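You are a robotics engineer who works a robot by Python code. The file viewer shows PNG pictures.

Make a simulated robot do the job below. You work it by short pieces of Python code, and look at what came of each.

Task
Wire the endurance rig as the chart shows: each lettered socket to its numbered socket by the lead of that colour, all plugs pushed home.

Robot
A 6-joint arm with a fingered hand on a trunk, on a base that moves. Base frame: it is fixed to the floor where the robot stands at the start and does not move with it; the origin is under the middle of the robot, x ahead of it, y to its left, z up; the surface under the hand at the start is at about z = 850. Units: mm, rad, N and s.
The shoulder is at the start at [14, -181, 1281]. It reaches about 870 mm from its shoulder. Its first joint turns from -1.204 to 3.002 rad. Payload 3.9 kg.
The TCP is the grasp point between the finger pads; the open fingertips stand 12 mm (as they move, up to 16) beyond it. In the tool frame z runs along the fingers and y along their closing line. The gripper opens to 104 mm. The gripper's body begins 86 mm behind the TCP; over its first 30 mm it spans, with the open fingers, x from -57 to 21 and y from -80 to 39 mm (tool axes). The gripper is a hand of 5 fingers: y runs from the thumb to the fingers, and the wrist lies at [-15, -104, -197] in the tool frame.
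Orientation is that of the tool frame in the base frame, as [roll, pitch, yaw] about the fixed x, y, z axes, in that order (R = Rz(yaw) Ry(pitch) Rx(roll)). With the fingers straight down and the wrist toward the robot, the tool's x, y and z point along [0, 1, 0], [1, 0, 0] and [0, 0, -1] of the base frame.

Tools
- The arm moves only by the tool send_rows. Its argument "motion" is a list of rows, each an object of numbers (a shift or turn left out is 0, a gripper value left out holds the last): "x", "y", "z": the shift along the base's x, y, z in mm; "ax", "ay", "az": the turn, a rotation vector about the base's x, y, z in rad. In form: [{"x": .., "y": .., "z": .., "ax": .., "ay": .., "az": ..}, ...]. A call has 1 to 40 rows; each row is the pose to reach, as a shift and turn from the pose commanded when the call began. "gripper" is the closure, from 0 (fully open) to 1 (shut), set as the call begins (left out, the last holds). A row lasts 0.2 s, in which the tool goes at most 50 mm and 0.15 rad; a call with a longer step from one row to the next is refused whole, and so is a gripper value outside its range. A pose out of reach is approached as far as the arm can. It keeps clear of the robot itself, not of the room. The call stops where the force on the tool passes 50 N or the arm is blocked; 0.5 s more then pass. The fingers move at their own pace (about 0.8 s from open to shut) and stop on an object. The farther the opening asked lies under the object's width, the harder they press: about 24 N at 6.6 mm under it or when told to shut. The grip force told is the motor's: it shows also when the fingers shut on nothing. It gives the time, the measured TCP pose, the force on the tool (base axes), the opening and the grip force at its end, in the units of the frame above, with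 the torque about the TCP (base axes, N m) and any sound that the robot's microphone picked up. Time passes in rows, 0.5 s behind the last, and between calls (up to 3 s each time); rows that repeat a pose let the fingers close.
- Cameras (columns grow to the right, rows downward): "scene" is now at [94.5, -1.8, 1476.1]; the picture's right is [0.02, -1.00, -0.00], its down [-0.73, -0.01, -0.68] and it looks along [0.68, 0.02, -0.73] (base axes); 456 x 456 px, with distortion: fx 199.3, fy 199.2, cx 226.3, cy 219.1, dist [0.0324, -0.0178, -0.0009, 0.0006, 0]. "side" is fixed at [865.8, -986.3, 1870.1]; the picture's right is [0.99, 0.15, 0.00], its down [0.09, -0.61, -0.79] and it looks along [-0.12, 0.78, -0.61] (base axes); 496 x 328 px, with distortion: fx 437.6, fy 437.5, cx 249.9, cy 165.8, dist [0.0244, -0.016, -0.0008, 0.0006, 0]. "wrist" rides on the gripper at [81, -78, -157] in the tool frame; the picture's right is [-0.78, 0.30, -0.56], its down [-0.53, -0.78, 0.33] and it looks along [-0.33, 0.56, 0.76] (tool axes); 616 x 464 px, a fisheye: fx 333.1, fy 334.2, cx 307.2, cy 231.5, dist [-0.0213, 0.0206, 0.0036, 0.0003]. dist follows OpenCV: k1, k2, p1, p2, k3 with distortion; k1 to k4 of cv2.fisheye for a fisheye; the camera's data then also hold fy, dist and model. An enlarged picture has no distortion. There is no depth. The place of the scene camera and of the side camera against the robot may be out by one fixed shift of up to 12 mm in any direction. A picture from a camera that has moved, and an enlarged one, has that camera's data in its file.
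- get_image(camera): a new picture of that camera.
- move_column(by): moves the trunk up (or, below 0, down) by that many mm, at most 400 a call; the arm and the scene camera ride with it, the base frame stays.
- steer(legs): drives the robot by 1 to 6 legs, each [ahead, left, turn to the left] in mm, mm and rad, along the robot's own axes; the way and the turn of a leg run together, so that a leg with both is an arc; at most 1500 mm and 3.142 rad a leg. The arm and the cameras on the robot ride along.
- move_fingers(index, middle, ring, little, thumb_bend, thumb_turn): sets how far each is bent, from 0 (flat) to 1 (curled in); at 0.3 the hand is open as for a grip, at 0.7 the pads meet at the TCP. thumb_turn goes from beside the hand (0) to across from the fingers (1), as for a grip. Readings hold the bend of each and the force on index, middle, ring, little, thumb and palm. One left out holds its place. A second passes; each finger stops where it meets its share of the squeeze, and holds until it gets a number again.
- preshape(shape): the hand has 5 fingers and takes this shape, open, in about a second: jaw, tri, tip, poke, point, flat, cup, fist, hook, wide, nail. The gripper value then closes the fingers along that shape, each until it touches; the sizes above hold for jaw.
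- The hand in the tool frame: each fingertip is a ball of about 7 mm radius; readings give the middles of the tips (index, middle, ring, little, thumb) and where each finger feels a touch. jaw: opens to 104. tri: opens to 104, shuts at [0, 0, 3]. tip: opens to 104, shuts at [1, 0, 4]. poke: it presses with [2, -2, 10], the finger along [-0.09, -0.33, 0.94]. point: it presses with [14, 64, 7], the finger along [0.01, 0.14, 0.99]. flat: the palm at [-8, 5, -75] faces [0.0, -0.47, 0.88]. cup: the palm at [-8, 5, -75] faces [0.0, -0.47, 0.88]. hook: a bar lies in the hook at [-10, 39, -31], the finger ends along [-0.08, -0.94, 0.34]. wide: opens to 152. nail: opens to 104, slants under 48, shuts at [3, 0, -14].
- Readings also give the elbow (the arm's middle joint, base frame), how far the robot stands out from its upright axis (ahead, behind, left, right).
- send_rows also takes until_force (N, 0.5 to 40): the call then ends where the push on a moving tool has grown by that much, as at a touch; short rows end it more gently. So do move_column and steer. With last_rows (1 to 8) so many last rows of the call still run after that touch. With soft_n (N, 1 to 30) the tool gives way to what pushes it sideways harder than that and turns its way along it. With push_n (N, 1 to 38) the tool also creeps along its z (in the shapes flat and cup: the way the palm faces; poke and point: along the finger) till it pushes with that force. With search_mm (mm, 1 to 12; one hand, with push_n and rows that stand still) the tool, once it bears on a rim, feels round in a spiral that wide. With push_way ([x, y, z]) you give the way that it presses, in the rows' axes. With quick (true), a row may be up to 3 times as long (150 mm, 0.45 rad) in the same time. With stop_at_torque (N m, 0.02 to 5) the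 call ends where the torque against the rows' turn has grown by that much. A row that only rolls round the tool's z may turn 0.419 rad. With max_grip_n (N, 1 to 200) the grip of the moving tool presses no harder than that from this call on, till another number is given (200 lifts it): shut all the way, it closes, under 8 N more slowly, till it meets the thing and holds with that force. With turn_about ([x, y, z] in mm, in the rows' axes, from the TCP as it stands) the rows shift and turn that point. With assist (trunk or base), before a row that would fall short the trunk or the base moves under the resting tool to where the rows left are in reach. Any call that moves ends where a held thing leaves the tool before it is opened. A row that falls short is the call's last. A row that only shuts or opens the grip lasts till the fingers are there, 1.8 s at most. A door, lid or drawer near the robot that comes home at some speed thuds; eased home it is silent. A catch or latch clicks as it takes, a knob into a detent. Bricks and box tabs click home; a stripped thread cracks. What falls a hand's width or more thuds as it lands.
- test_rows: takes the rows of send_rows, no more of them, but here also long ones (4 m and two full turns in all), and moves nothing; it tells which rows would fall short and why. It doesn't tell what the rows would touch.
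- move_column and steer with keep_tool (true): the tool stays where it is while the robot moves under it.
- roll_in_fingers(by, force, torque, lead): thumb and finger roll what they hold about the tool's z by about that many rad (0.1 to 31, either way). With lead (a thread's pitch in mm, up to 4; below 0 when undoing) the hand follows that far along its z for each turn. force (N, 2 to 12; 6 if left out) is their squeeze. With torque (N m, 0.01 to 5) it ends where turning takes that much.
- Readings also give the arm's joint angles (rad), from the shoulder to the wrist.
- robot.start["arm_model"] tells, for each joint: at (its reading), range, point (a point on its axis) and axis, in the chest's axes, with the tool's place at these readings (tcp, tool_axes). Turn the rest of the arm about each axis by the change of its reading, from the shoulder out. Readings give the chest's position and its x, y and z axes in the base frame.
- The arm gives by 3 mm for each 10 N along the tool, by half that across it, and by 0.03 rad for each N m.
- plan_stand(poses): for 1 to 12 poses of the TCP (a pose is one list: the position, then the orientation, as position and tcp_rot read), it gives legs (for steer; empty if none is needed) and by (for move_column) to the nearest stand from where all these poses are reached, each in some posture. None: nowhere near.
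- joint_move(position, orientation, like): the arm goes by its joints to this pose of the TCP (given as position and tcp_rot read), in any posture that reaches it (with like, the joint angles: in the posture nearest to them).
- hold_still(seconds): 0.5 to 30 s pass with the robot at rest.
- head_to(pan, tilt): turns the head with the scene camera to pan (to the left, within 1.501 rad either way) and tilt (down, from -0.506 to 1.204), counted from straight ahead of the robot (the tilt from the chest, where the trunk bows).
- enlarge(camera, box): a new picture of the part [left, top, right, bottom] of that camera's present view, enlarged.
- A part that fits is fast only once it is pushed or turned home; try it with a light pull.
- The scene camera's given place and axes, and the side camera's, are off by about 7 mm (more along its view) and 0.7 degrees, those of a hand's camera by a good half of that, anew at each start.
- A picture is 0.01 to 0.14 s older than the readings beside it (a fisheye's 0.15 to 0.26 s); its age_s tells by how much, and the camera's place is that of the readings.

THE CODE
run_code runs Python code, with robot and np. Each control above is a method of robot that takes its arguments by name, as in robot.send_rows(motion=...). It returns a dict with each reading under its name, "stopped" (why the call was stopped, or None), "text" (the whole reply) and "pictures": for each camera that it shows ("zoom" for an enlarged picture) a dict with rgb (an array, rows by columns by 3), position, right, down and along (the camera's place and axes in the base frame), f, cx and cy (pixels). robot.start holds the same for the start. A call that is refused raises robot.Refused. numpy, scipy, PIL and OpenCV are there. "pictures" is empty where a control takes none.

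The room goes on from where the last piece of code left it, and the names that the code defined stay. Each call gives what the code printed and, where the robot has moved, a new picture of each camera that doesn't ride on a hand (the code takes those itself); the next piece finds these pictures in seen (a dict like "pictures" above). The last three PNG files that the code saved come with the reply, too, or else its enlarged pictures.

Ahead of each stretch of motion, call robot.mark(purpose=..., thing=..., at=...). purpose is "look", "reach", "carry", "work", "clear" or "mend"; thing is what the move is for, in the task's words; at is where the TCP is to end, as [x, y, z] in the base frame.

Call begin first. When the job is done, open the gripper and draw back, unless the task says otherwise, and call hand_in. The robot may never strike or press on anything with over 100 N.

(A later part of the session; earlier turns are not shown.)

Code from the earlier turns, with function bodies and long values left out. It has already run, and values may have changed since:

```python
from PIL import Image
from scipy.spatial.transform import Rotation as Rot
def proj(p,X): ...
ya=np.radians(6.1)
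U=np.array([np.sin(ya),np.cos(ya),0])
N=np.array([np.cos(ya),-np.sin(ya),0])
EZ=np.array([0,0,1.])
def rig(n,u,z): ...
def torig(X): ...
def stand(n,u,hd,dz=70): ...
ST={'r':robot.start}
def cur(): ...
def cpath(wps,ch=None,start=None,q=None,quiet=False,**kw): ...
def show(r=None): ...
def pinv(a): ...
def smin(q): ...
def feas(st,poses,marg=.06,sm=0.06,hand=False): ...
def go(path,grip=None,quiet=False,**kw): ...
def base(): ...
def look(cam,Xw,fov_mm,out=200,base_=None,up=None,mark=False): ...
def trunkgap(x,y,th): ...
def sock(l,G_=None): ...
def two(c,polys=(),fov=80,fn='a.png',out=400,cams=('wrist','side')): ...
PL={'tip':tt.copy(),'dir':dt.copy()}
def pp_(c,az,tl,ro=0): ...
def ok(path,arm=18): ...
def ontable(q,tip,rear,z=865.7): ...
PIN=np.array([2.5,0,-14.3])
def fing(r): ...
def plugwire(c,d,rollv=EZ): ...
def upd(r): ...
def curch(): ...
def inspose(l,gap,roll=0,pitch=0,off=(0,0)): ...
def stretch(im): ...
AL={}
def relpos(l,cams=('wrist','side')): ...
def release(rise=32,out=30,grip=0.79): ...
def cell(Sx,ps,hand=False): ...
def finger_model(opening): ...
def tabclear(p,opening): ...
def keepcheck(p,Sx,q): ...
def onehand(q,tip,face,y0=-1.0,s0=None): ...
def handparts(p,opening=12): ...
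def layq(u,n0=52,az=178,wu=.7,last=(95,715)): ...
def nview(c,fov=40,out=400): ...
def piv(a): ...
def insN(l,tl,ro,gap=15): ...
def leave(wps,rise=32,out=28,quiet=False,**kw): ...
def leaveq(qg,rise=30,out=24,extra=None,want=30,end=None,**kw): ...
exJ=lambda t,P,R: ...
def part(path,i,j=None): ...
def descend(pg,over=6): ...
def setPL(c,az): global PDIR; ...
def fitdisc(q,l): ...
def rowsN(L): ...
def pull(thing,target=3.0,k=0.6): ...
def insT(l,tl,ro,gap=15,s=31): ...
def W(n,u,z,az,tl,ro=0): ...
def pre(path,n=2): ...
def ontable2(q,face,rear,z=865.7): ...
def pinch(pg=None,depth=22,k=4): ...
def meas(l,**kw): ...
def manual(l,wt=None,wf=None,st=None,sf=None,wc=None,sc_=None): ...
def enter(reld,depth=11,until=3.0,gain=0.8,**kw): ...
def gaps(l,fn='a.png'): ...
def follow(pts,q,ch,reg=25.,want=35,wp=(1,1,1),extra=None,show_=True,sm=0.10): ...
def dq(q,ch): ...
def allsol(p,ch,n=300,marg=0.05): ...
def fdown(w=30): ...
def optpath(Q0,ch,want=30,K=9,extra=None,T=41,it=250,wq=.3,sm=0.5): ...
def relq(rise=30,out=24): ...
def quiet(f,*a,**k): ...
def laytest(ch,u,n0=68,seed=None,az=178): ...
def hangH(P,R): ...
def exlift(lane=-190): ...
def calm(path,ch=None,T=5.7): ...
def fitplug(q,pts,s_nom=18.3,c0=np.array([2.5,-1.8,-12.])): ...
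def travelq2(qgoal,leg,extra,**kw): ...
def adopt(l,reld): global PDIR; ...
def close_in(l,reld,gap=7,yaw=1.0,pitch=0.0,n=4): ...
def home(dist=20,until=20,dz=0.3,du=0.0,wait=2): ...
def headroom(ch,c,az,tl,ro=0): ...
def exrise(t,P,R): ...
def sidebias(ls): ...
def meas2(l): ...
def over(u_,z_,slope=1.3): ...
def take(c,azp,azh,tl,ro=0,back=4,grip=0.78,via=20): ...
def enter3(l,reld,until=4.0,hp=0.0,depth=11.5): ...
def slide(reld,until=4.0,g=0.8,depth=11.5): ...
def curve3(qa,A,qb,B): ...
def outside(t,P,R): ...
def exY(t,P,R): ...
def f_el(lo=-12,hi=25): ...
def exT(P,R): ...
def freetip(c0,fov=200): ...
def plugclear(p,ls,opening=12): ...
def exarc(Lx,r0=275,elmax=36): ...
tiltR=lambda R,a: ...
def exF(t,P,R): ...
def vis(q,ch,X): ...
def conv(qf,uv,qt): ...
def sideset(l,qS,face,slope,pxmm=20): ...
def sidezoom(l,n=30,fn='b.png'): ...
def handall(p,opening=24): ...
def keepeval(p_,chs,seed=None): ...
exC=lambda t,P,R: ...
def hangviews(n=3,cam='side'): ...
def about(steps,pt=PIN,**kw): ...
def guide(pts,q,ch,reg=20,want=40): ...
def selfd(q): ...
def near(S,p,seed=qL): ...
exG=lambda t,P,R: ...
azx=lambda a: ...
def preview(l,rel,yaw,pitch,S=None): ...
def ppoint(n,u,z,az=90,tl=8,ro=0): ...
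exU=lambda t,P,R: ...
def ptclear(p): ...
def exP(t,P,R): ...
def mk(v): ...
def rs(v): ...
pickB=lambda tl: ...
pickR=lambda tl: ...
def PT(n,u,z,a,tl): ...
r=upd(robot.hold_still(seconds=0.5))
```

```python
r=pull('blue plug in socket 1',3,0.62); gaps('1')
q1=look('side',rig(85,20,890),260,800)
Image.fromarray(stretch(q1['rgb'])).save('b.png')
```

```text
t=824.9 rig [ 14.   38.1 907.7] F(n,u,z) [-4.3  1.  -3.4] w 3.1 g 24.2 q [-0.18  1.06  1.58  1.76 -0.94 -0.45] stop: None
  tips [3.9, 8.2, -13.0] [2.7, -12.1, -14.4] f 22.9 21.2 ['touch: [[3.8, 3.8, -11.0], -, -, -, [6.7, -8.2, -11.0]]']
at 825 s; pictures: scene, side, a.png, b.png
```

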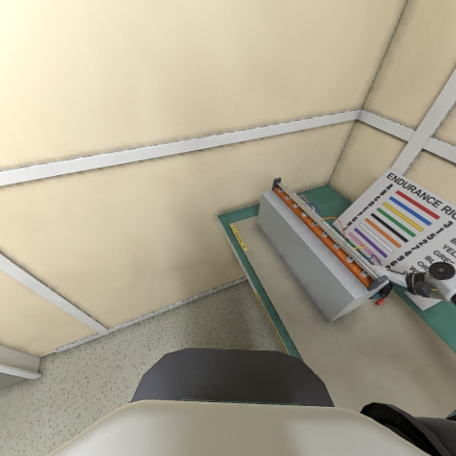

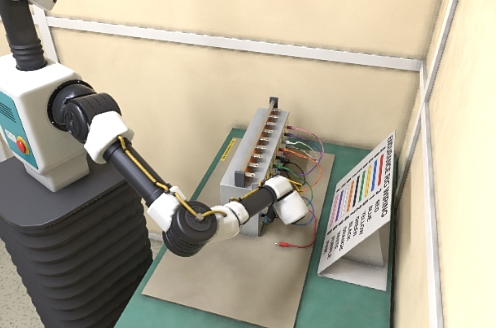

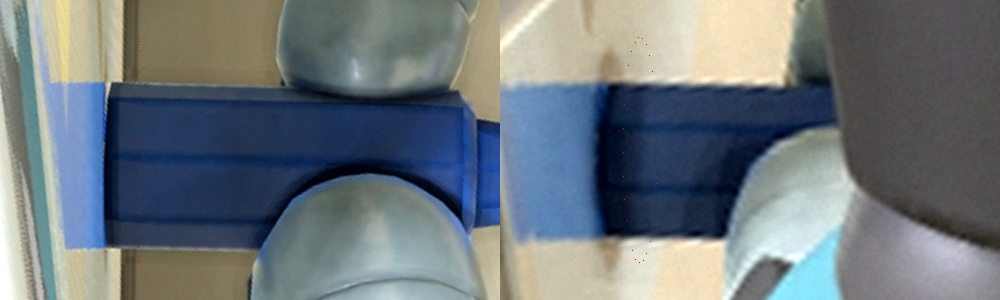

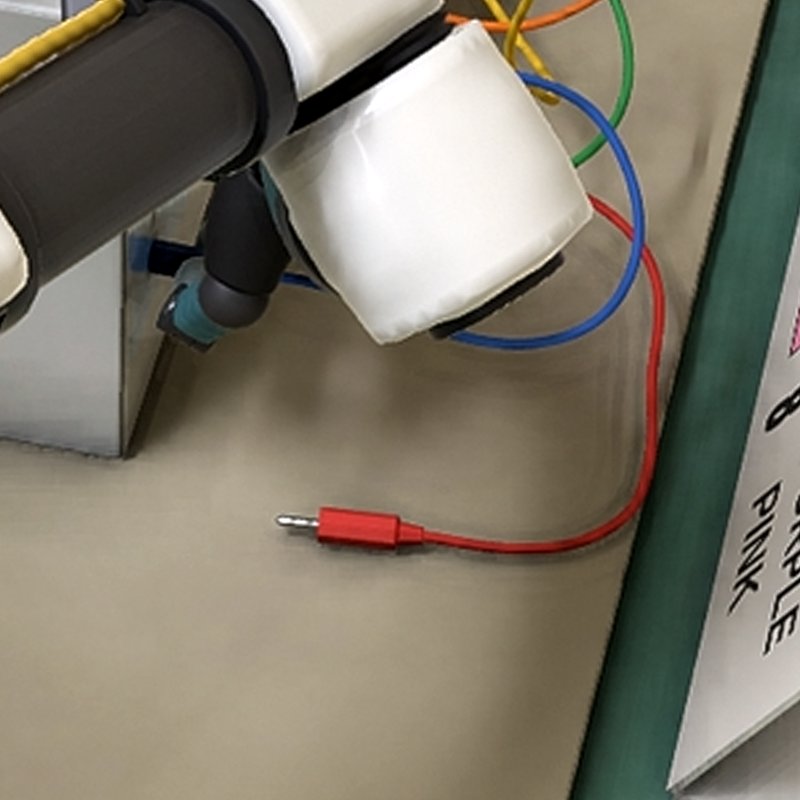

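```python
c,az=ontable(q1,(276,520),(423,536))
ch=curch(); pp,R_=cur(); up=-R_[:,2]
hov=pp_(c+30*EZ-4.5*pinv(az)-U*8,az-2,29,0); print('hover',torig(hov[0]))
wps=[(pp+up*13+N*7,tiltR(R_,1)),(pp+up*25+N*20-U*8,tiltR(R_,2)),PT(62,4,928,177,28),PT(76,-20,903,az-2,29),hov]
p1=ok(cpath(wps[:2])); pa=ok(cpath(wps))
for i in range(len(pa[0])):
    p_=(pa[0][i],pa[1][i]); pc=plugclear(p_,['B','1','2'],16); print(i,torig(p_[0]).round(0),[pc[k][0] for k in pc],handall(p_,20))
```

```text
len 47.8 centre [ 80.  -16.8 865.7] az -174.5
hover [ 79.71 -24.69 881.98]
rows 4 arm 45 rig@0 | hand 16 rig@0 | marg 0.96 j2@1 | smin 0.22@3 | dq 0.06 | err 0.000 | q [-0.1   1.11  1.46  1.88 -1.04 -0.52]
rows 8 arm 45 rig@0 | hand 16 rig@0 | marg 0.57 j4@7 | smin 0.17@7 | dq 0.15 | err 0.000 | q [ 0.2   0.94  0.96  1.74 -1.44 -0.94]
0 [ 14.  38. 908.] [25.4, 0.7, 3.4] {'chart': (129, [-40.0, 22.0, -62.0]), 'table': (53, [2.0, -40.0, -15.0]), 'rig': (3, [2.0, -40.0, -15.0])}
1 [ 24.  38. 917.] [22.7, 5.1, 11.0] {'chart': (124, [-40.0, 22.0, -62.0]), 'table': (62, [2.0, -40.0, -15.0]), 'rig': (14, [2.0, -40.0, -15.0])}
2 [ 43.  30. 930.] [33.4, 18.8, 31.2] {'chart': (113, [-40.0, 22.0, -62.0]), 'table': (75, [2.0, -40.0, -15.0]), 'rig': (34, [2.0, -40.0, -15.0])}
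3 [ 61.   5. 928.] [60.0, 33.3, 55.0] {'chart': (96, [-40.0, 22.0, -62.0]), 'table': (73, [2.0, -40.0, -15.0]), 'rig': (57, [2.0, -18.0, -14.0])}
4 [ 70. -10. 918.] [77.0, 38.4, 67.0] {'chart': (84, [-40.0, -20.0, -95.0]), 'table': (64, [2.0, -40.0, -15.0]), 'rig': (66, [3.0, 16.0, -14.0])}
5 [ 75. -19. 905.] [91.6, 42.7, 73.6] {'chart': (70, [-15.0, -50.0, -128.0]), 'table': (50, [2.0, -40.0, -15.0]), 'rig': (70, [3.0, 16.0, -14.0])}
6 [ 79. -24. 890.] [102.8, 48.4, 76.9] {'chart': (60, [-15.0, -50.0, -128.0]), 'table': (35, [2.0, -40.0, -15.0]), 'rig': (74, [3.0, 16.0, -14.0])}
7 [ 80. -25. 882.] [108.0, 51.0, 78.0] {'chart': (55, [-15.0, -50.0, -128.0]), 'table': (27, [2.0, -40.0, -15.0]), 'rig': (75, [3.0, 16.0, -14.0])}
at 825 s; pictures: none, as the robot has not moved
```

```python
robot.mark(purpose='clear',thing='blue plug in socket 1',at=p1[0][-1].tolist())
r=go(pre(p1,2),grip=0.85); fing(r)
if not r['stopped']:
    ch=curch()
    p2=ok(cpath(wps[2:]))
    robot.mark(purpose='reach',thing='free red plug',at=pp_(c+2.5*EZ-5*pinv(az),az,29,0)[0].tolist())
    r=go(p2,grip=0.78); fing(r)
    upd(robot.hold_still(seconds=0.5))
    QQ=two(c,plugwire(c,pinv(az)),fov=110,out=600)
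```

```text
t=828.0 rig [ 46.1  27.9 929.6] F(n,u,z) [-0.3 -0.1 -0.4] w 16.5 g 0.0 q [-0.1   1.11  1.46  1.88 -1.04 -0.52] stop: None
  tips [3.1, 15.9, -14.0] [2.2, -16.1, -14.7] f 0.1 0.0 []
rows 7 arm 48 chart@6 | hand 40 table@6 | marg 0.57 j4@6 | smin 0.17@6 | dq 0.13 | err 0.000 | q [ 0.2   0.94  0.96  1.74 -1.44 -0.94]
t=830.2 rig [ 79.9 -24.5 882.9] F(n,u,z) [0.2 0.  0.3] w 22.6 g 0.0 q [ 0.19  0.95  0.98  1.74 -1.43 -0.93] stop: None
  tips [3.4, 19.0, -14.0] [2.6, -18.3, -15.2] f 0.1 0.0 []
at 831 s; pictures: scene, side, a.png
```

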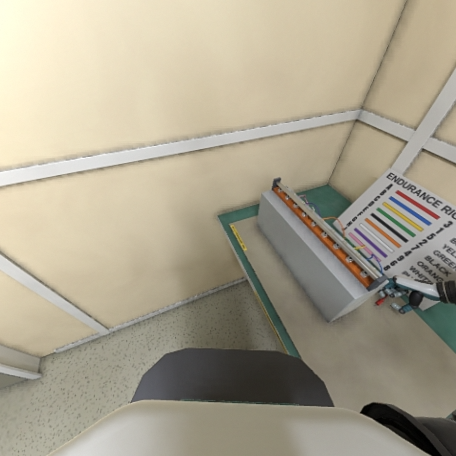

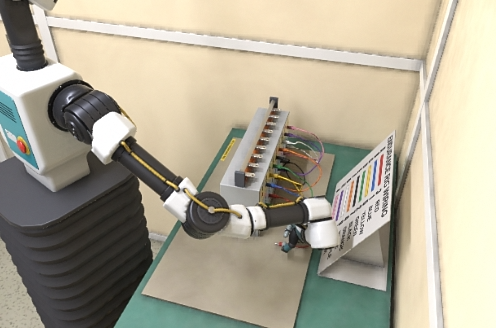

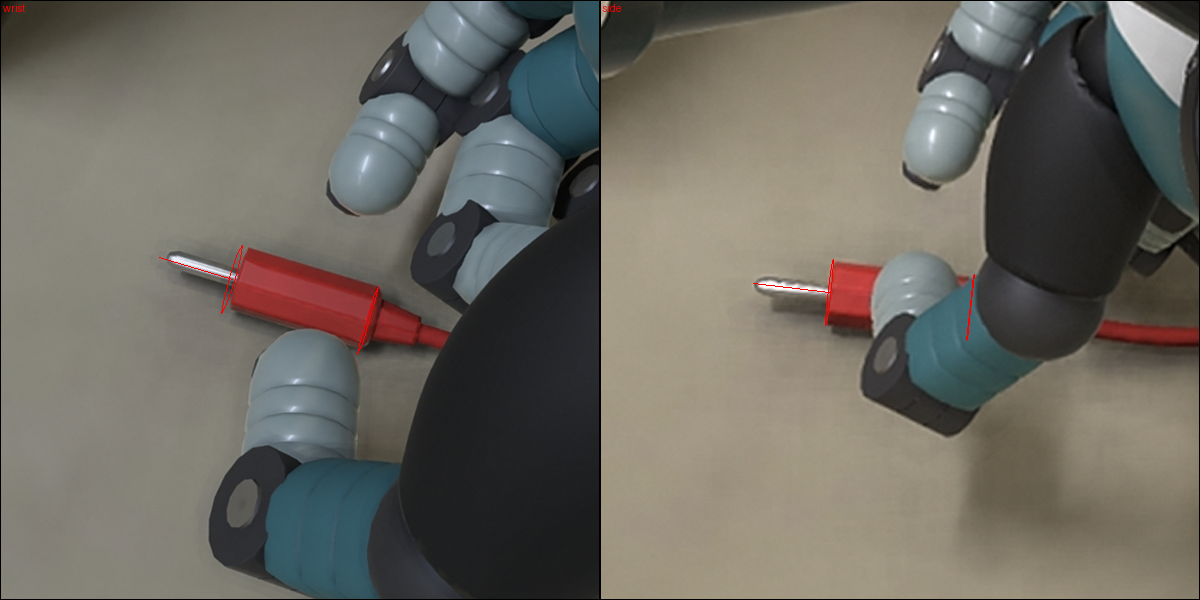

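```python
c,az=ontable(QQ[0],(167,257),(420,333))
pg=pp_(c+2.5*EZ-5*pinv(az),182,29,-0.5); print(torig(pg[0]),handall(pg,22),cell(curch(),[pg]))
r=pinch(pg)
setPL(c,az)
pp,R_=cur(); QQ=two(pp+R_@PIN,plugwire(c,pinv(az)),fov=80,out=500)
```

```text
len 48.5 centre [ 81.2 -16.1 865.7] az -174.6
[ 81.42 -15.69 854.48] {'chart': (40, [-15.0, -50.0, -128.0]), 'table': (-1, [2.0, -40.0, -15.0]), 'rig': (77, [3.0, 18.0, -14.0])}  35/0.13
t=833.2 rig [ 82.4 -16.7 854.2] F(n,u,z) [ 0.9 -1.7  0.6] w 23.0 g 0.0 q [ 0.31  0.86  0.78  1.64 -1.44 -1.03] stop: stopped in row 10: the force on the tool changed by as much as was asked; the commanded pose now lies on the row's line, as far along as the tool got
tip heights [868.31 867.77]
t=835.9 rig [ 81.8 -15.  853.1] F(n,u,z) [ 0.6 -0.5  3.1] w 6.5 g 5.7 q [ 0.32  0.86  0.77  1.64 -1.44 -1.04] stop: None
  tips [3.7, 9.0, -13.5] [2.7, -13.1, -14.6] f 5.9 7.5 ['touch: [[3.2, 3.5, -13.1], -, -, -, [3.4, -8.9, -11.9]]']
PL [30.2 -2.7  2.3] [ 0.87 -0.06  0.48] pinch from face 18.4 c [  1.9  -0.7 -13.3]
at 836 s; pictures: scene, side, a.png
```

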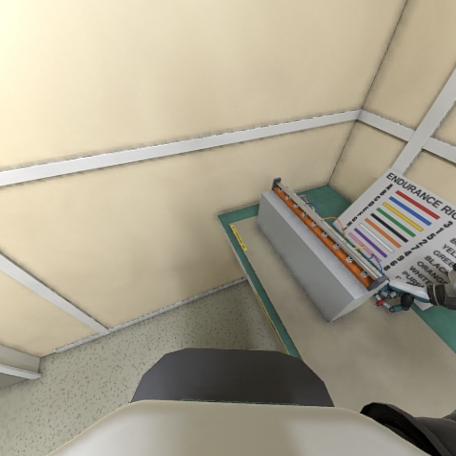

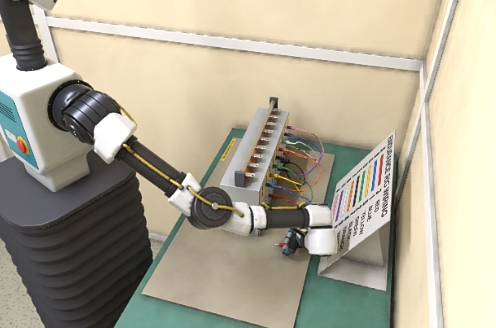

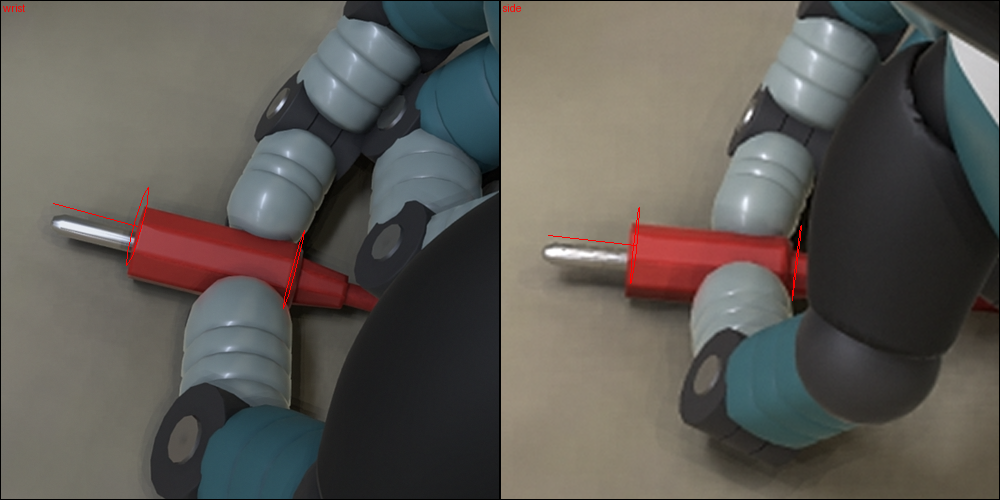

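```python
c2,az2=ontable(QQ[0],(52,222),(348,293)); setPL(c2,az2)
t,d=fitplug(QQ[0],{0:(52,222),14:(135,242),48:(348,293)},19)
ch=curch(); pp,R_=cur()
for ro in (0,5):
  for pit in (-3,-6,-10):
    ps=[inspose('A',15,ro,pit),inspose('A',-17,ro,pit)]
    print(ro,pit,'tilt %.1f'%np.degrees(np.arcsin(ps[0][1][2,0])),cell(ch,ps),plugclear(ps[1],['B']),handparts(ps[1])[:1])
```

```text
len 48.5 centre [ 82.2 -18.4 865.7] az -172.8
PL [29.4 -5.8  1.7] [ 0.87 -0.09  0.48] pinch from face 17.7 c [  1.7  -2.8 -13.5]
tilt 30.9 yaw -4.3 from face 17.0 off [-1.2 -1.4] tip [29.  -5.4  2.5] res [ 0.6 -0.   2.6  0.5 -3.2 -0.6 -2.3 -0.6 -1.8 -2. ]
0 -3 tilt 25.8  63/0.07 {'B': (3.2, [3.0, 30.0, -19.0])} [([2.0, -36.0, -15.0], np.float64(1.5))]
0 -6 tilt 22.9  61/0.03 {'B': (4.1, [3.0, 30.0, -19.0])} [([2.0, -36.0, -15.0], np.float64(1.3))]
0 -10 tilt 18.9      .   {'B': (5.4, [3.0, 30.0, -19.0])} [([2.0, -36.0, -15.0], np.float64(1.0))]
5 -3 tilt 25.3  64/0.10 {'B': (1.5, [3.0, 33.0, -26.0])} [([2.0, -36.0, -15.0], np.float64(1.4))]
5 -6 tilt 22.3  63/0.05 {'B': (2.5, [3.0, 30.0, -19.0])} [([2.0, -36.0, -15.0], np.float64(1.0))]
5 -10 tilt 18.3      .   {'B': (3.6, [3.0, 30.0, -19.0])} [([2.0, -36.0, -15.0], np.float64(0.5))]
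at 836 s; pictures: none, as the robot has not moved
```

```python
x,y,th=base(); s0=torig([x,y,0]); h0=np.degrees(th+ya); print(s0,h0)
dz0=ch[0][2]-stand(s0[0],s0[1],h0,0)[0][2]; print(dz0, ch[0]-stand(s0[0],s0[1],h0,dz0)[0])
def st2(n,u,hd,dz=0):
    a=stand(n,u,hd,dz0+dz); b=stand(s0[0],s0[1],h0,dz0); return (a[0]+ch[0]-b[0],a[1]@b[1].T@ch[1])
opts=[(0,-3),(0,-8),(5,-3),(5,-8),(10,-3),(10,-8),(5,-13)]
print(' '*20,opts)
for S in [(s0[0],s0[1],h0),(-520,-123,63),(-521,-123,61.5),(-523,-123,60),(-520,-128,63)]:
    p=rig(S[0],S[1],0); c_=st2(*S)
    print(np.round(S,1),' '.join(cell(c_,[inspose('A',15,ro,pit),inspose('A',-19,ro,pit)]) for ro,pit in opts),np.round(trunkgap(p[0],p[1],np.radians(S[2])-ya)),cell(c_,[(rig(70,-8,930),R_)]))
for dz in (-60,-30,30):
    c_=st2(s0[0],s0[1],h0,dz); print(dz,' '.join(cell(c_,[inspose('A',15,ro,pit),inspose('A',-19,ro,pit)]) for ro,pit in opts))
```

```text
[-516.49 -122.68    0.  ] 65.28654023701404
66.06375994808036 [-3.67  4.36  0.  ]
                     [(0, -3), (0, -8), (5, -3), (5, -8), (10, -3), (10, -8), (5, -13)]
[-516.5 -122.7   65.3]  61/0.07      .    62/0.10      .    64/0.13  63/0.07      .   [16. 32.]  77/0.21
[-520 -123   63]  61/0.16  59/0.11  62/0.18  61/0.14  64/0.20  63/0.17  60/0.09 [16. 31.]  77/0.21
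[-521.  -123.    61.5]  61/0.20  59/0.17  62/0.22  61/0.19  64/0.23  63/0.21  60/0.16 [14. 31.]  77/0.22
[-523 -123   60]  61/0.23  59/0.21  62/0.25  61/0.23  64/0.26  63/0.24  60/0.20 [15. 30.]  77/0.22
[-520 -128   63]  61/0.17  59/0.13  62/0.19  61/0.16  64/0.21  63/0.19  60/0.12 [15. 26.]  77/0.22
-60      .        .        .        .        .        .        .  
-30      .        .        .        .    64/0.05      .        .  
30  61/0.15  59/0.09  62/0.17  61/0.12  64/0.19  63/0.15  60/0.04
at 836 s; pictures: none, as the robot has not moved
```

```python
print([k for k in robot.start.keys()]); print(ST['r']['text'][:1800])
```

```text
['stopped', 'text', 'clock', 'position', 'tcp_rot', 'wrist_force', 'torque', 'grip_width', 'grasp_force', 'shape', 'bend', 'finger forces', 'fingertips', 'joint angles', 'elbow', 'trunk travel left (down, up)', 'robot x, y, heading', 'stands out', 'chest position', 'chest axes', 'head pan, tilt', 'pictures', 'arm_model']
clock: 835.9
position: [828.7, -71.1, 853.1]
tcp_rot: [3.131, -0.504, 3.073]
wrist_force: [0.5, -0.6, 3.1]
mean force: [-0.15, 0.17, 3.45]
torque: [-0.03, 0.0, 0.05]
grip_width: 6.5
grasp_force: 5.7
shape: nail
bend: [0.75, 1.0, 1.0, 1.0, 0.5, 1.0]
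finger forces: [5.9, 0.0, 0.1, 0.0, 7.5, 0.1]
fingertips: [[3.7, 9.0, -13.5], [-9.6, -4.0, -57.7], [-25.0, -3.7, -64.1], [-37.2, -6.0, -69.8], [2.7, -13.1, -14.6]]
touch: [[3.2, 3.5, -13.1], -, -, -, [3.4, -8.9, -11.9]]
joint angles: [0.319, 0.857, 0.0, 0.771, 1.637, -1.445, -1.037]
elbow: [645.9, -245.9, 1152.9]
joints allow a turn about the tool's z of: [2.793, 0.0]
trunk travel left (down, up): [-452.0, 5.0]
robot x, y, heading: [222.4, -114.6, 1.033]
stands out: [417.0, 311.0, 293.0, 704.0]
chest position: [208.5, -144.2, 1348.3]
chest axes: [[0.5132, 0.8583, -0.0002], [-0.8583, 0.5132, 0.004], [0.0035, -0.0019, 1.0]]
head pan, tilt: [0.021, 0.803]
stops so far: 1
at 836 s; pictures: none, as the robot has not moved
```

```python
tgA=inspose('A',16,4,-5,off=(0,-2.5))
Rm=Rot.from_rotvec(Rot.from_matrix(tgA[1]@R_.T).as_rotvec()*.7).as_matrix()@R_
wps=[(pp+EZ*10,R_),(rig(76,-14,905),R_),(rig(66,2,975),Rm)]
pth=ok(cpath(wps,v=22,v0=5,v1=6,acc=5))
for i in range(len(pth[0])):
    p_=(pth[0][i],pth[1][i]); print(i,torig(p_[0]).round(0),plugclear(p_,['1','B'],12))
robot.mark(purpose='carry',thing='red plug to socket A',at=tgA[0].tolist())
r=go(pre(pth,3),grip=1.0,max_grip_n=200); fing(r)
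upd(robot.hold_still(seconds=0.5))
pp,R_=cur(); QQ=two(pp+R_@PIN,[pp+R_@PL['tip'],pp+R_@(PL['tip']-14*PL['dir']),pp+R_@(PL['tip']-48*PL['dir'])],fov=80,out=500)
q1=look('side',rig(85,40,930),280,700); Image.fromarray(stretch(q1['rgb'])).save('b.png')
```

```text
rows 10 arm 35 chart@0 | hand 11 table@0 | marg 0.56 j4@1 | smin 0.12@0 | dq 0.11 | err 0.000 | q [-0.18  1.32  1.49  2.03 -1.04 -0.57]
0 [ 82. -15. 853.] {'1': (59.6, [5.0, 22.0, -62.0]), 'B': (121.1, [5.0, 22.0, -62.0])}
1 [ 82. -15. 859.] {'1': (58.0, [4.0, 40.0, -40.0]), 'B': (117.1, [5.0, 22.0, -62.0])}
2 [ 81. -15. 870.] {'1': (54.3, [4.0, 37.0, -33.0]), 'B': (110.4, [5.0, 22.0, -62.0])}
3 [ 79. -15. 885.] {'1': (48.4, [3.0, 30.0, -19.0]), 'B': (101.0, [5.0, 22.0, -62.0])}
4 [ 76. -14. 903.] {'1': (43.1, [3.0, 30.0, -19.0]), 'B': (90.2, [5.0, 22.0, -62.0])}
5 [ 73. -12. 923.] {'1': (44.1, [3.0, 30.0, -19.0]), 'B': (78.9, [4.0, 40.0, -40.0])}
6 [ 71.  -8. 942.] {'1': (50.6, [3.0, 30.0, -19.0]), 'B': (67.3, [4.0, 40.0, -40.0])}
7 [ 69.  -4. 957.] {'1': (59.0, [3.0, 30.0, -19.0]), 'B': (59.6, [4.0, 40.0, -40.0])}
8 [ 67.  -0. 968.] {'1': (65.8, [3.0, 12.0, -14.0]), 'B': (55.4, [4.0, 40.0, -40.0])}
9 [ 66.   2. 975.] {'1': (70.3, [3.0, 12.0, -14.0]), 'B': (53.4, [4.0, 37.0, -33.0])}
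t=838.7 rig [ 64.7   0.2 975.3] F(n,u,z) [ 0.8 -0.2  0.8] w 4.4 g 10.7 q [-0.2   1.33  1.5   2.04 -1.02 -0.56] stop: None
  tips [4.0, 8.2, -13.0] [2.2, -13.5, -14.6] f 9.6 9.5 ['touch: [[2.8, 4.3, -13.6], -, -, -, [3.0, -8.3, -12.5]]']
at 839 s; pictures: scene, side, a.png, b.png
```

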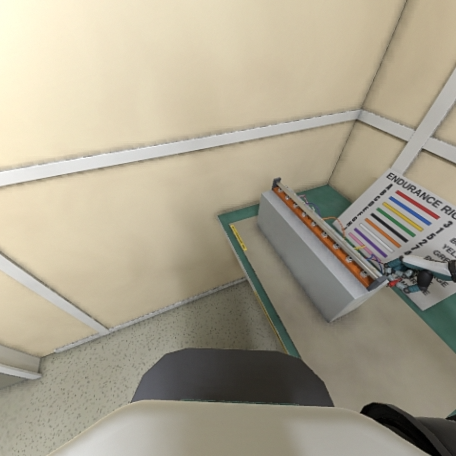

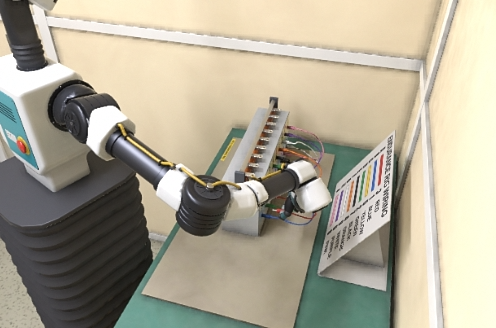

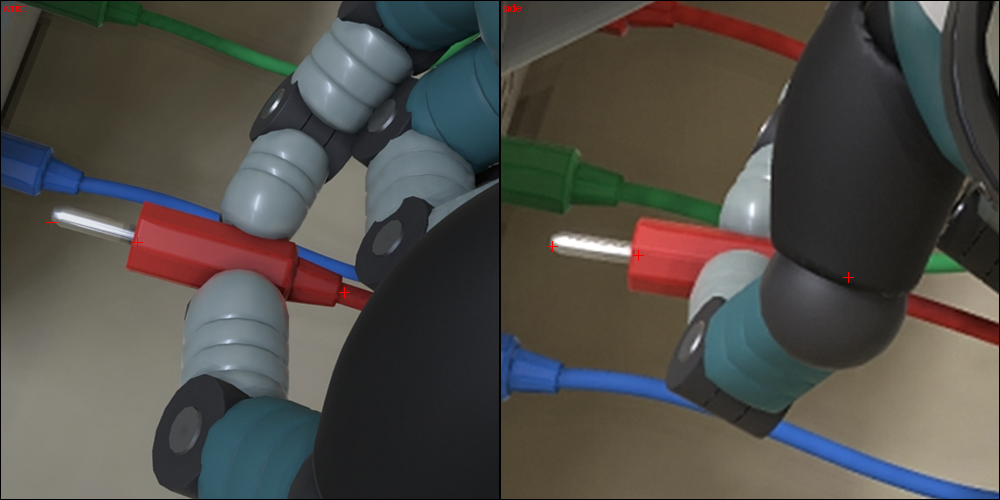

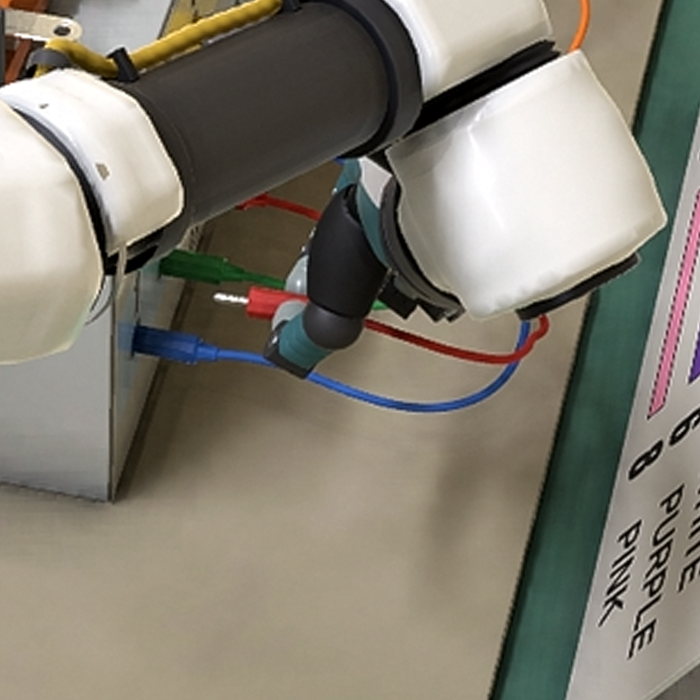

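```python
t,d=fitplug(QQ[0],{0:(52,215),14:(134,237),48:(342,292)},18)
PL['tip']=t; PL['dir']=d; PDIR=d; s=(t-PIN)@d; PL['c']=t-s*d; print(PL)
ch=curch()
for ro in (3,6,9):
  for pit in (2,0,-3):
    ps=[inspose('A',15,ro,pit),inspose('A',-19,ro,pit)]
    c_,q_=feas(ch,ps,sm=0)
    print(ro,pit,'tilt %.1f'%np.degrees(np.arcsin(ps[0][1][2,0])),c_.round(),smin(q_).round(2),plugclear(inspose('A',-16,ro,pit),['B']),handparts(inspose('A',-14,ro,pit))[:1],vis(q_[0],ch,sock('A')))
```

```text
tilt 31.6 yaw -2.5 from face 17.4 off [-0.6 -0.6] tip [29.2 -3.7  3.8] res [ 0.   0.   1.6  0.2 -1.6 -0.3 -1.3 -0.2 -0.9 -0.9]
{'tip': array([29.18, -3.73,  3.79]), 'dir': array([ 0.85, -0.04,  0.52]), 'c': array([  1.67,  -2.34, -13.14])}
3 2 tilt 33.4 [99. 69.] [0.21 0.18] {'B': (0.6, [3.0, 33.0, -26.0])} [([2.0, -36.0, -15.0], np.float64(7.2))] -25
3 0 tilt 31.4 [98. 68.] [0.2  0.17] {'B': (1.4, [3.0, 33.0, -26.0])} [([2.0, -36.0, -15.0], np.float64(7.1))] -22
3 -3 tilt 28.4 [95. 67.] [0.19 0.14] {'B': (2.7, [3.0, 30.0, -19.0])} [([2.0, -36.0, -15.0], np.float64(6.9))] -16
6 2 tilt 33.1 [100.  70.] [0.22 0.19] {'B': (-0.9, [3.0, 33.0, -26.0])} [([2.0, -36.0, -15.0], np.float64(7.3))] -22
6 0 tilt 31.2 [98. 69.] [0.21 0.18] {'B': (-0.1, [3.0, 33.0, -26.0])} [([2.0, -36.0, -15.0], np.float64(7.1))] -19
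6 -3 tilt 28.2 [96. 68.] [0.2  0.16] {'B': (1.1, [3.0, 33.0, -26.0])} [([2.0, -36.0, -15.0], np.float64(6.8))] -14
9 2 tilt 32.8 [101.  71.] [0.22 0.2 ] {'B': (-2.0, [3.0, 33.0, -26.0])} [([2.0, -36.0, -15.0], np.float64(7.4))] -18
9 0 tilt 30.8 [99. 70.] [0.22 0.19] {'B': (-1.4, [3.0, 33.0, -26.0])} [([2.0, -36.0, -15.0], np.float64(7.1))] -16
9 -3 tilt 27.8 [97. 69.] [0.21 0.17] {'B': (-0.4, [3.0, 33.0, -26.0])} [([2.0, -36.0, -15.0], np.float64(6.7))] -11
at 839 s; pictures: none, as the robot has not moved
```

```python
tg=inspose('A',15,3,-4,off=(0,-1.5)); print(torig(tg[0]))
pth=ok(cpath([(rig(54,24,991),tg[1]),tg],v=16,v0=6,v1=5,acc=4))
r=go(pth); fing(r)
upd(robot.hold_still(seconds=0.5))
rel=meas('A'); print(AL['side']['c']-proj(AL['side']['q'],sock('A')))
```

```text
[ 43.29  38.8  992.64]
rows 6 arm 94 rig@5 | hand 50 rig@5 | marg 0.85 j3@1 | smin 0.15@0 | dq 0.05 | err 0.000 | q [-0.04  1.21  1.56  1.87 -1.15 -0.38]
t=840.8 rig [ 43.1  40.1 992.7] F(n,u,z) [ 0.1  0.1 -0.1] w 4.4 g 10.7 q [-0.04  1.21  1.57  1.86 -1.14 -0.38] stop: None
  tips [4.0, 8.2, -13.0] [2.2, -13.5, -14.6] f 9.6 9.4 ['touch: [[3.0, 4.6, -12.8], -, -, -, [3.6, -7.7, -12.0]]']
wrist disc [109.9 149.6] 30 tip [286.3 141.3] base [425.  140.3] 5.2
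side disc [156.7 171.2] 4 tip [277.8 129.2] base [415.4 129.6] 5.3
tip rel socket (n,u,z) [16.31 -2.3   7.6 ] res [-1.16 -0.03  1.2   0.06] model says [15.02  1.33 -1.27] pin yaw -0.1 pitch -0.1
[31.6 41.5]
at 841 s; pictures: scene, side, a.png
```

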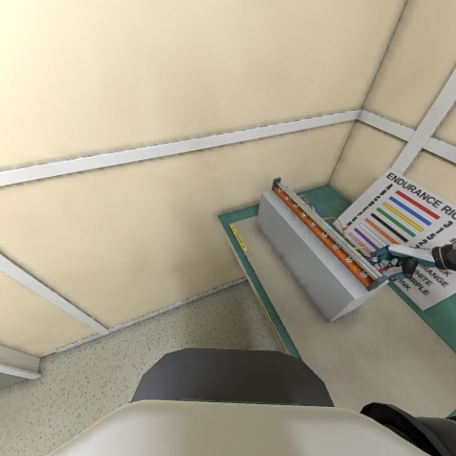

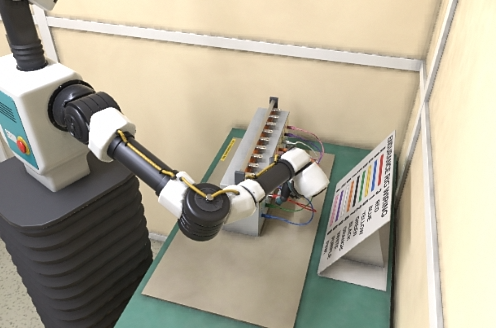

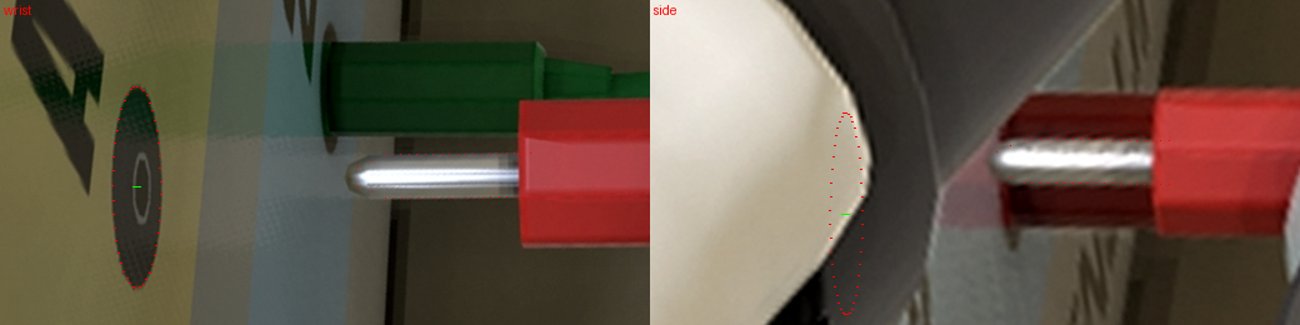

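```python
SB=np.array([-22.,5.])
AL['side']['c']=proj(AL['side']['q'],sock('A'))+SB; rel=relpos('A')
for cam in AL: 
    dd=sock('A')-AL[cam]['q']['position']; print(cam,(np.array([N,U,EZ])@dd/np.linalg.norm(dd)).round(2))
print(AL['wrist']['c']-proj(AL['wrist']['q'],sock('A')))
```

```text
tip rel socket (n,u,z) [17.7   0.97 -0.14] res [-0.07 -0.    0.06  0.01] model says [15.02  1.33 -1.27] pin yaw -0.8 pitch 0.9
wrist [-0.24  0.38 -0.9 ]
side [-0.16  0.73 -0.66]
[-16.45  16.  ]
at 841 s; pictures: none, as the robot has not moved
```

```python
robot.mark(purpose='work',thing='push red plug into socket A',at=(cur()[0]-N*32).tolist())
r=close_in('A',rel,5,0.5,0.0)
upd(robot.hold_still(seconds=0.5))
rel=meas('A'); print(AL['side']['c']-proj(AL['side']['q'],sock('A')), AL['wrist']['c']-proj(AL['wrist']['q'],sock('A')))
```

```text
PL [27.3 -4.   1.6] [ 0.89 -0.06  0.45]
rows 5 arm 83 rig@4 | hand 37 rig@4 | marg 0.89 j2@4 | smin 0.16@4 | dq 0.03 | err 0.000 | q [-0.13  1.27  1.62  1.92 -1.05 -0.36]
t=842.2 rig [ 31.3  37.9 992.7] F(n,u,z) [-0.1  0.2  1.1] w 4.4 g 10.9 q [-0.12  1.26  1.62  1.91 -1.06 -0.37] stop: None
  tips [4.0, 8.2, -13.0] [2.2, -13.5, -14.6] f 9.5 9.4 ['touch: [[4.0, 4.1, -13.5], -, -, -, [2.5, -7.7, -12.1]]']
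wrist disc [148.1 121.5] 30 tip [193.8 128.7] base [333.2 127.6] 4.7
side disc [170.9 148.4] 11 tip [200.5 160.2] base [339.3 156.7] 2.9
tip rel socket (n,u,z) [ 3.66 -0.22 -1.4 ] res [-0.31  0.01  0.31 -0.  ] model says [ 4.72 -0.14 -0.99] pin yaw 0.6 pitch -2.6
[-6.05 22.5 ] [-28.6  -6. ]
at 843 s; pictures: scene, side, a.png
```

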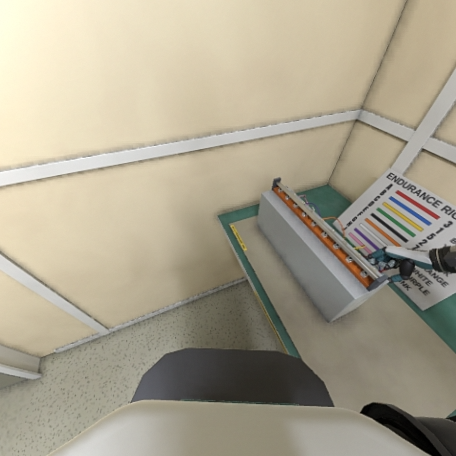

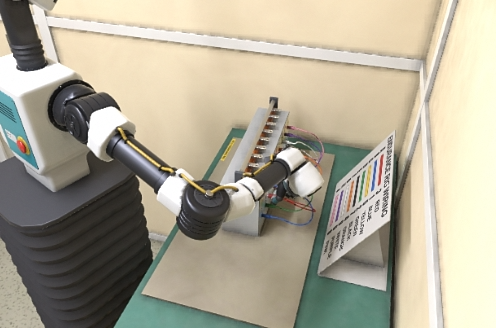

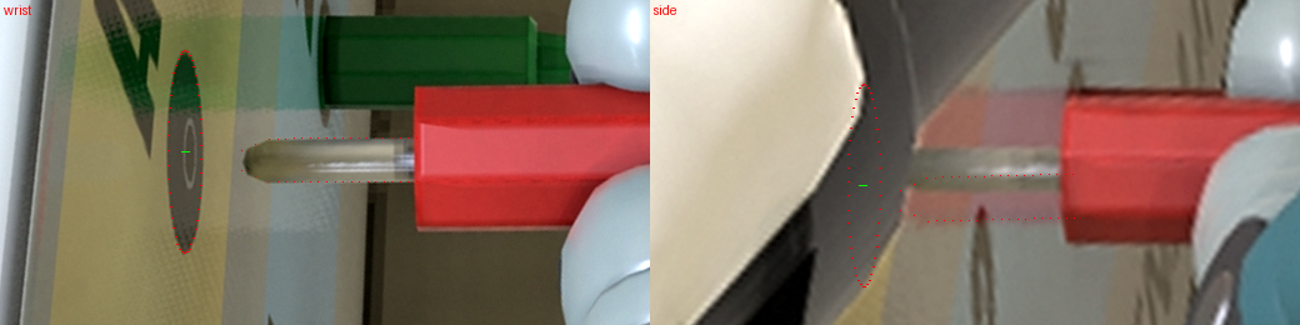

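```python
AL['side']['c']=proj(AL['side']['q'],sock('A'))+SB
rel=manual('A',st=(889,169.5),sf=(1062,168))
qS=sidezoom('A',20)
```

```text
tip rel socket (n,u,z) [ 4.23 -0.83  0.1 ] res [-0.18 -0.    0.18  0.  ] model says [ 4.72 -0.14 -0.99] pin yaw -0.3 pitch -0.5
at 843 s; pictures: b.png
```

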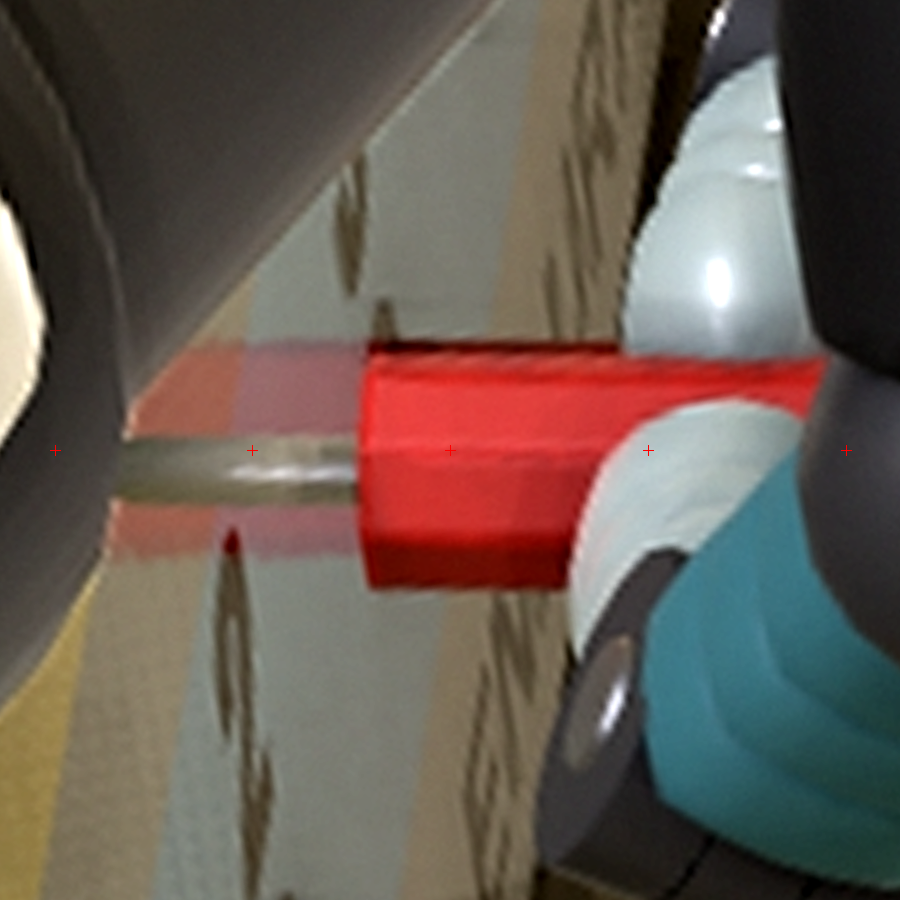

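```python
rel=(np.array([4.3,-0.75,-0.05]),rel[1])
d_in=slide(rel,until=4)
gaps('A')
```

```text
t=844.5 rig [ 20.7  37.5 991.1] F(n,u,z) [-2.1 -0.6 -0.6] w 4.0 g 21.4 q [-0.17  1.3   1.67  1.93 -1.   -0.36] stop: stopped in row 6: the force on the tool changed by as much as was asked; the commanded pose now lies on the row's line, as far along as the tool got
  tips [4.0, 8.2, -13.0] [2.6, -12.2, -15.1] f 19.1 19.0 ['touch: [[4.8, 4.5, -11.0], -, -, -, [6.2, -8.7, -10.9]]']
moved [-9.6 -1.4 -0.9] pin in by 5.3 [([2.0, -36.0, -15.0], np.float64(4.3)), ([2.0, -36.0, -15.0], np.float64(4.8)), ([2.0, -36.0, -15.0], np.float64(6.3))]
at 845 s; pictures: scene, side, a.png
```

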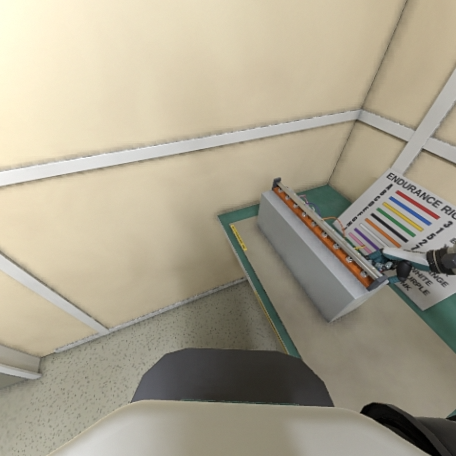

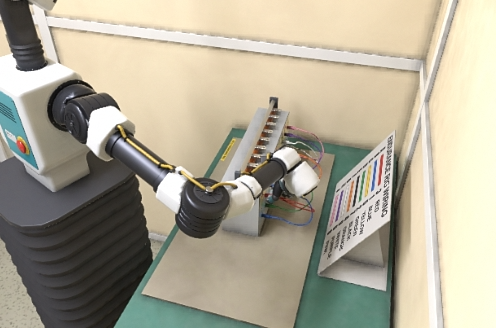

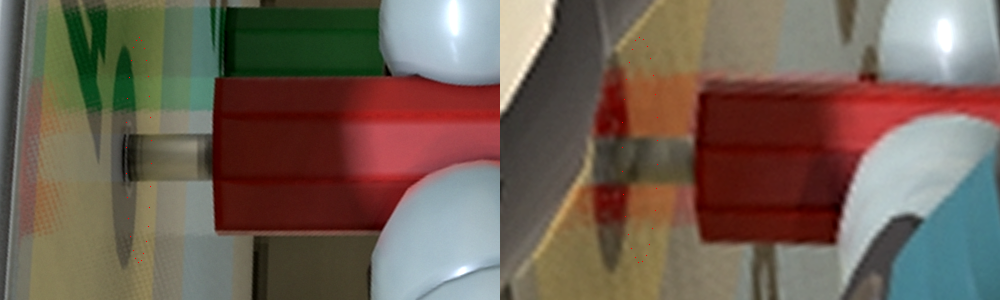

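```python
r=home(18,until=28,wait=0,du=-2.0,dz=0.8)
upd(robot.hold_still(seconds=0.5)); show(); gaps('A')
```

```text
rows 8 arm 60 rig@7 | hand 9 rig@7 | marg 0.77 j2@7 | smin 0.12@7 | dq 0.02 | err 0.000 | q [-0.26  1.37  1.74  1.99 -0.9  -0.34]
t=846.3 rig [  9.5  36.6 991.4] F(n,u,z) [11.5  0.4 -2.2] w 5.0 g 23.9 q [-0.28  1.41  1.74  2.02 -0.87 -0.36] stop: None
  tips [4.0, 8.2, -13.0] [1.4, -11.9, -16.4] f 23.8 21.1 ['touch: [[4.4, 3.7, -10.4], -, -, -, [2.8, -7.1, -11.9]]', 'heard: snap']
t=846.8 rig [  9.4  36.6 991.5] F(n,u,z) [12.7  1.  -3.6] w 5.0 g 24.0 q [-0.28  1.41  1.74  2.02 -0.87 -0.36] stop: None
at 847 s; pictures: scene, side, a.png
```

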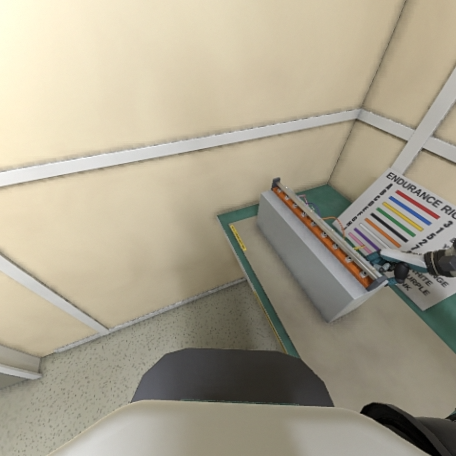

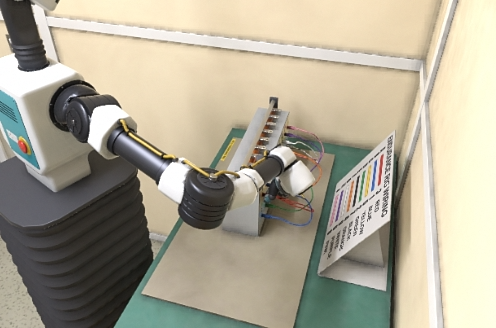

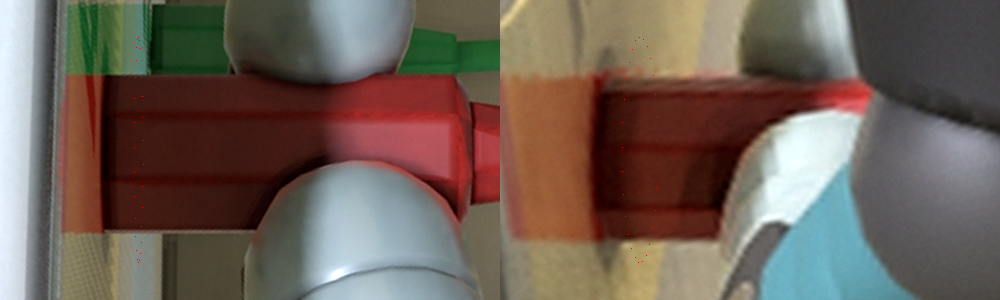

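```python
r=pull('red plug in socket A',3,0.62); gaps('A')
```

```text
t=847.8 rig [ 11.8  36.5 993.3] F(n,u,z) [-1.9 -0.3 -3.1] w 3.9 g 24.2 q [-0.23  1.35  1.71  1.99 -0.93 -0.36] stop: None
  tips [4.0, 8.2, -13.0] [3.4, -11.9, -14.9] f 21.6 20.4 ['touch: [[4.7, 3.4, -11.6], -, -, -, [4.9, -7.2, -11.8]]']
at 848 s; pictures: scene, side, a.png
```

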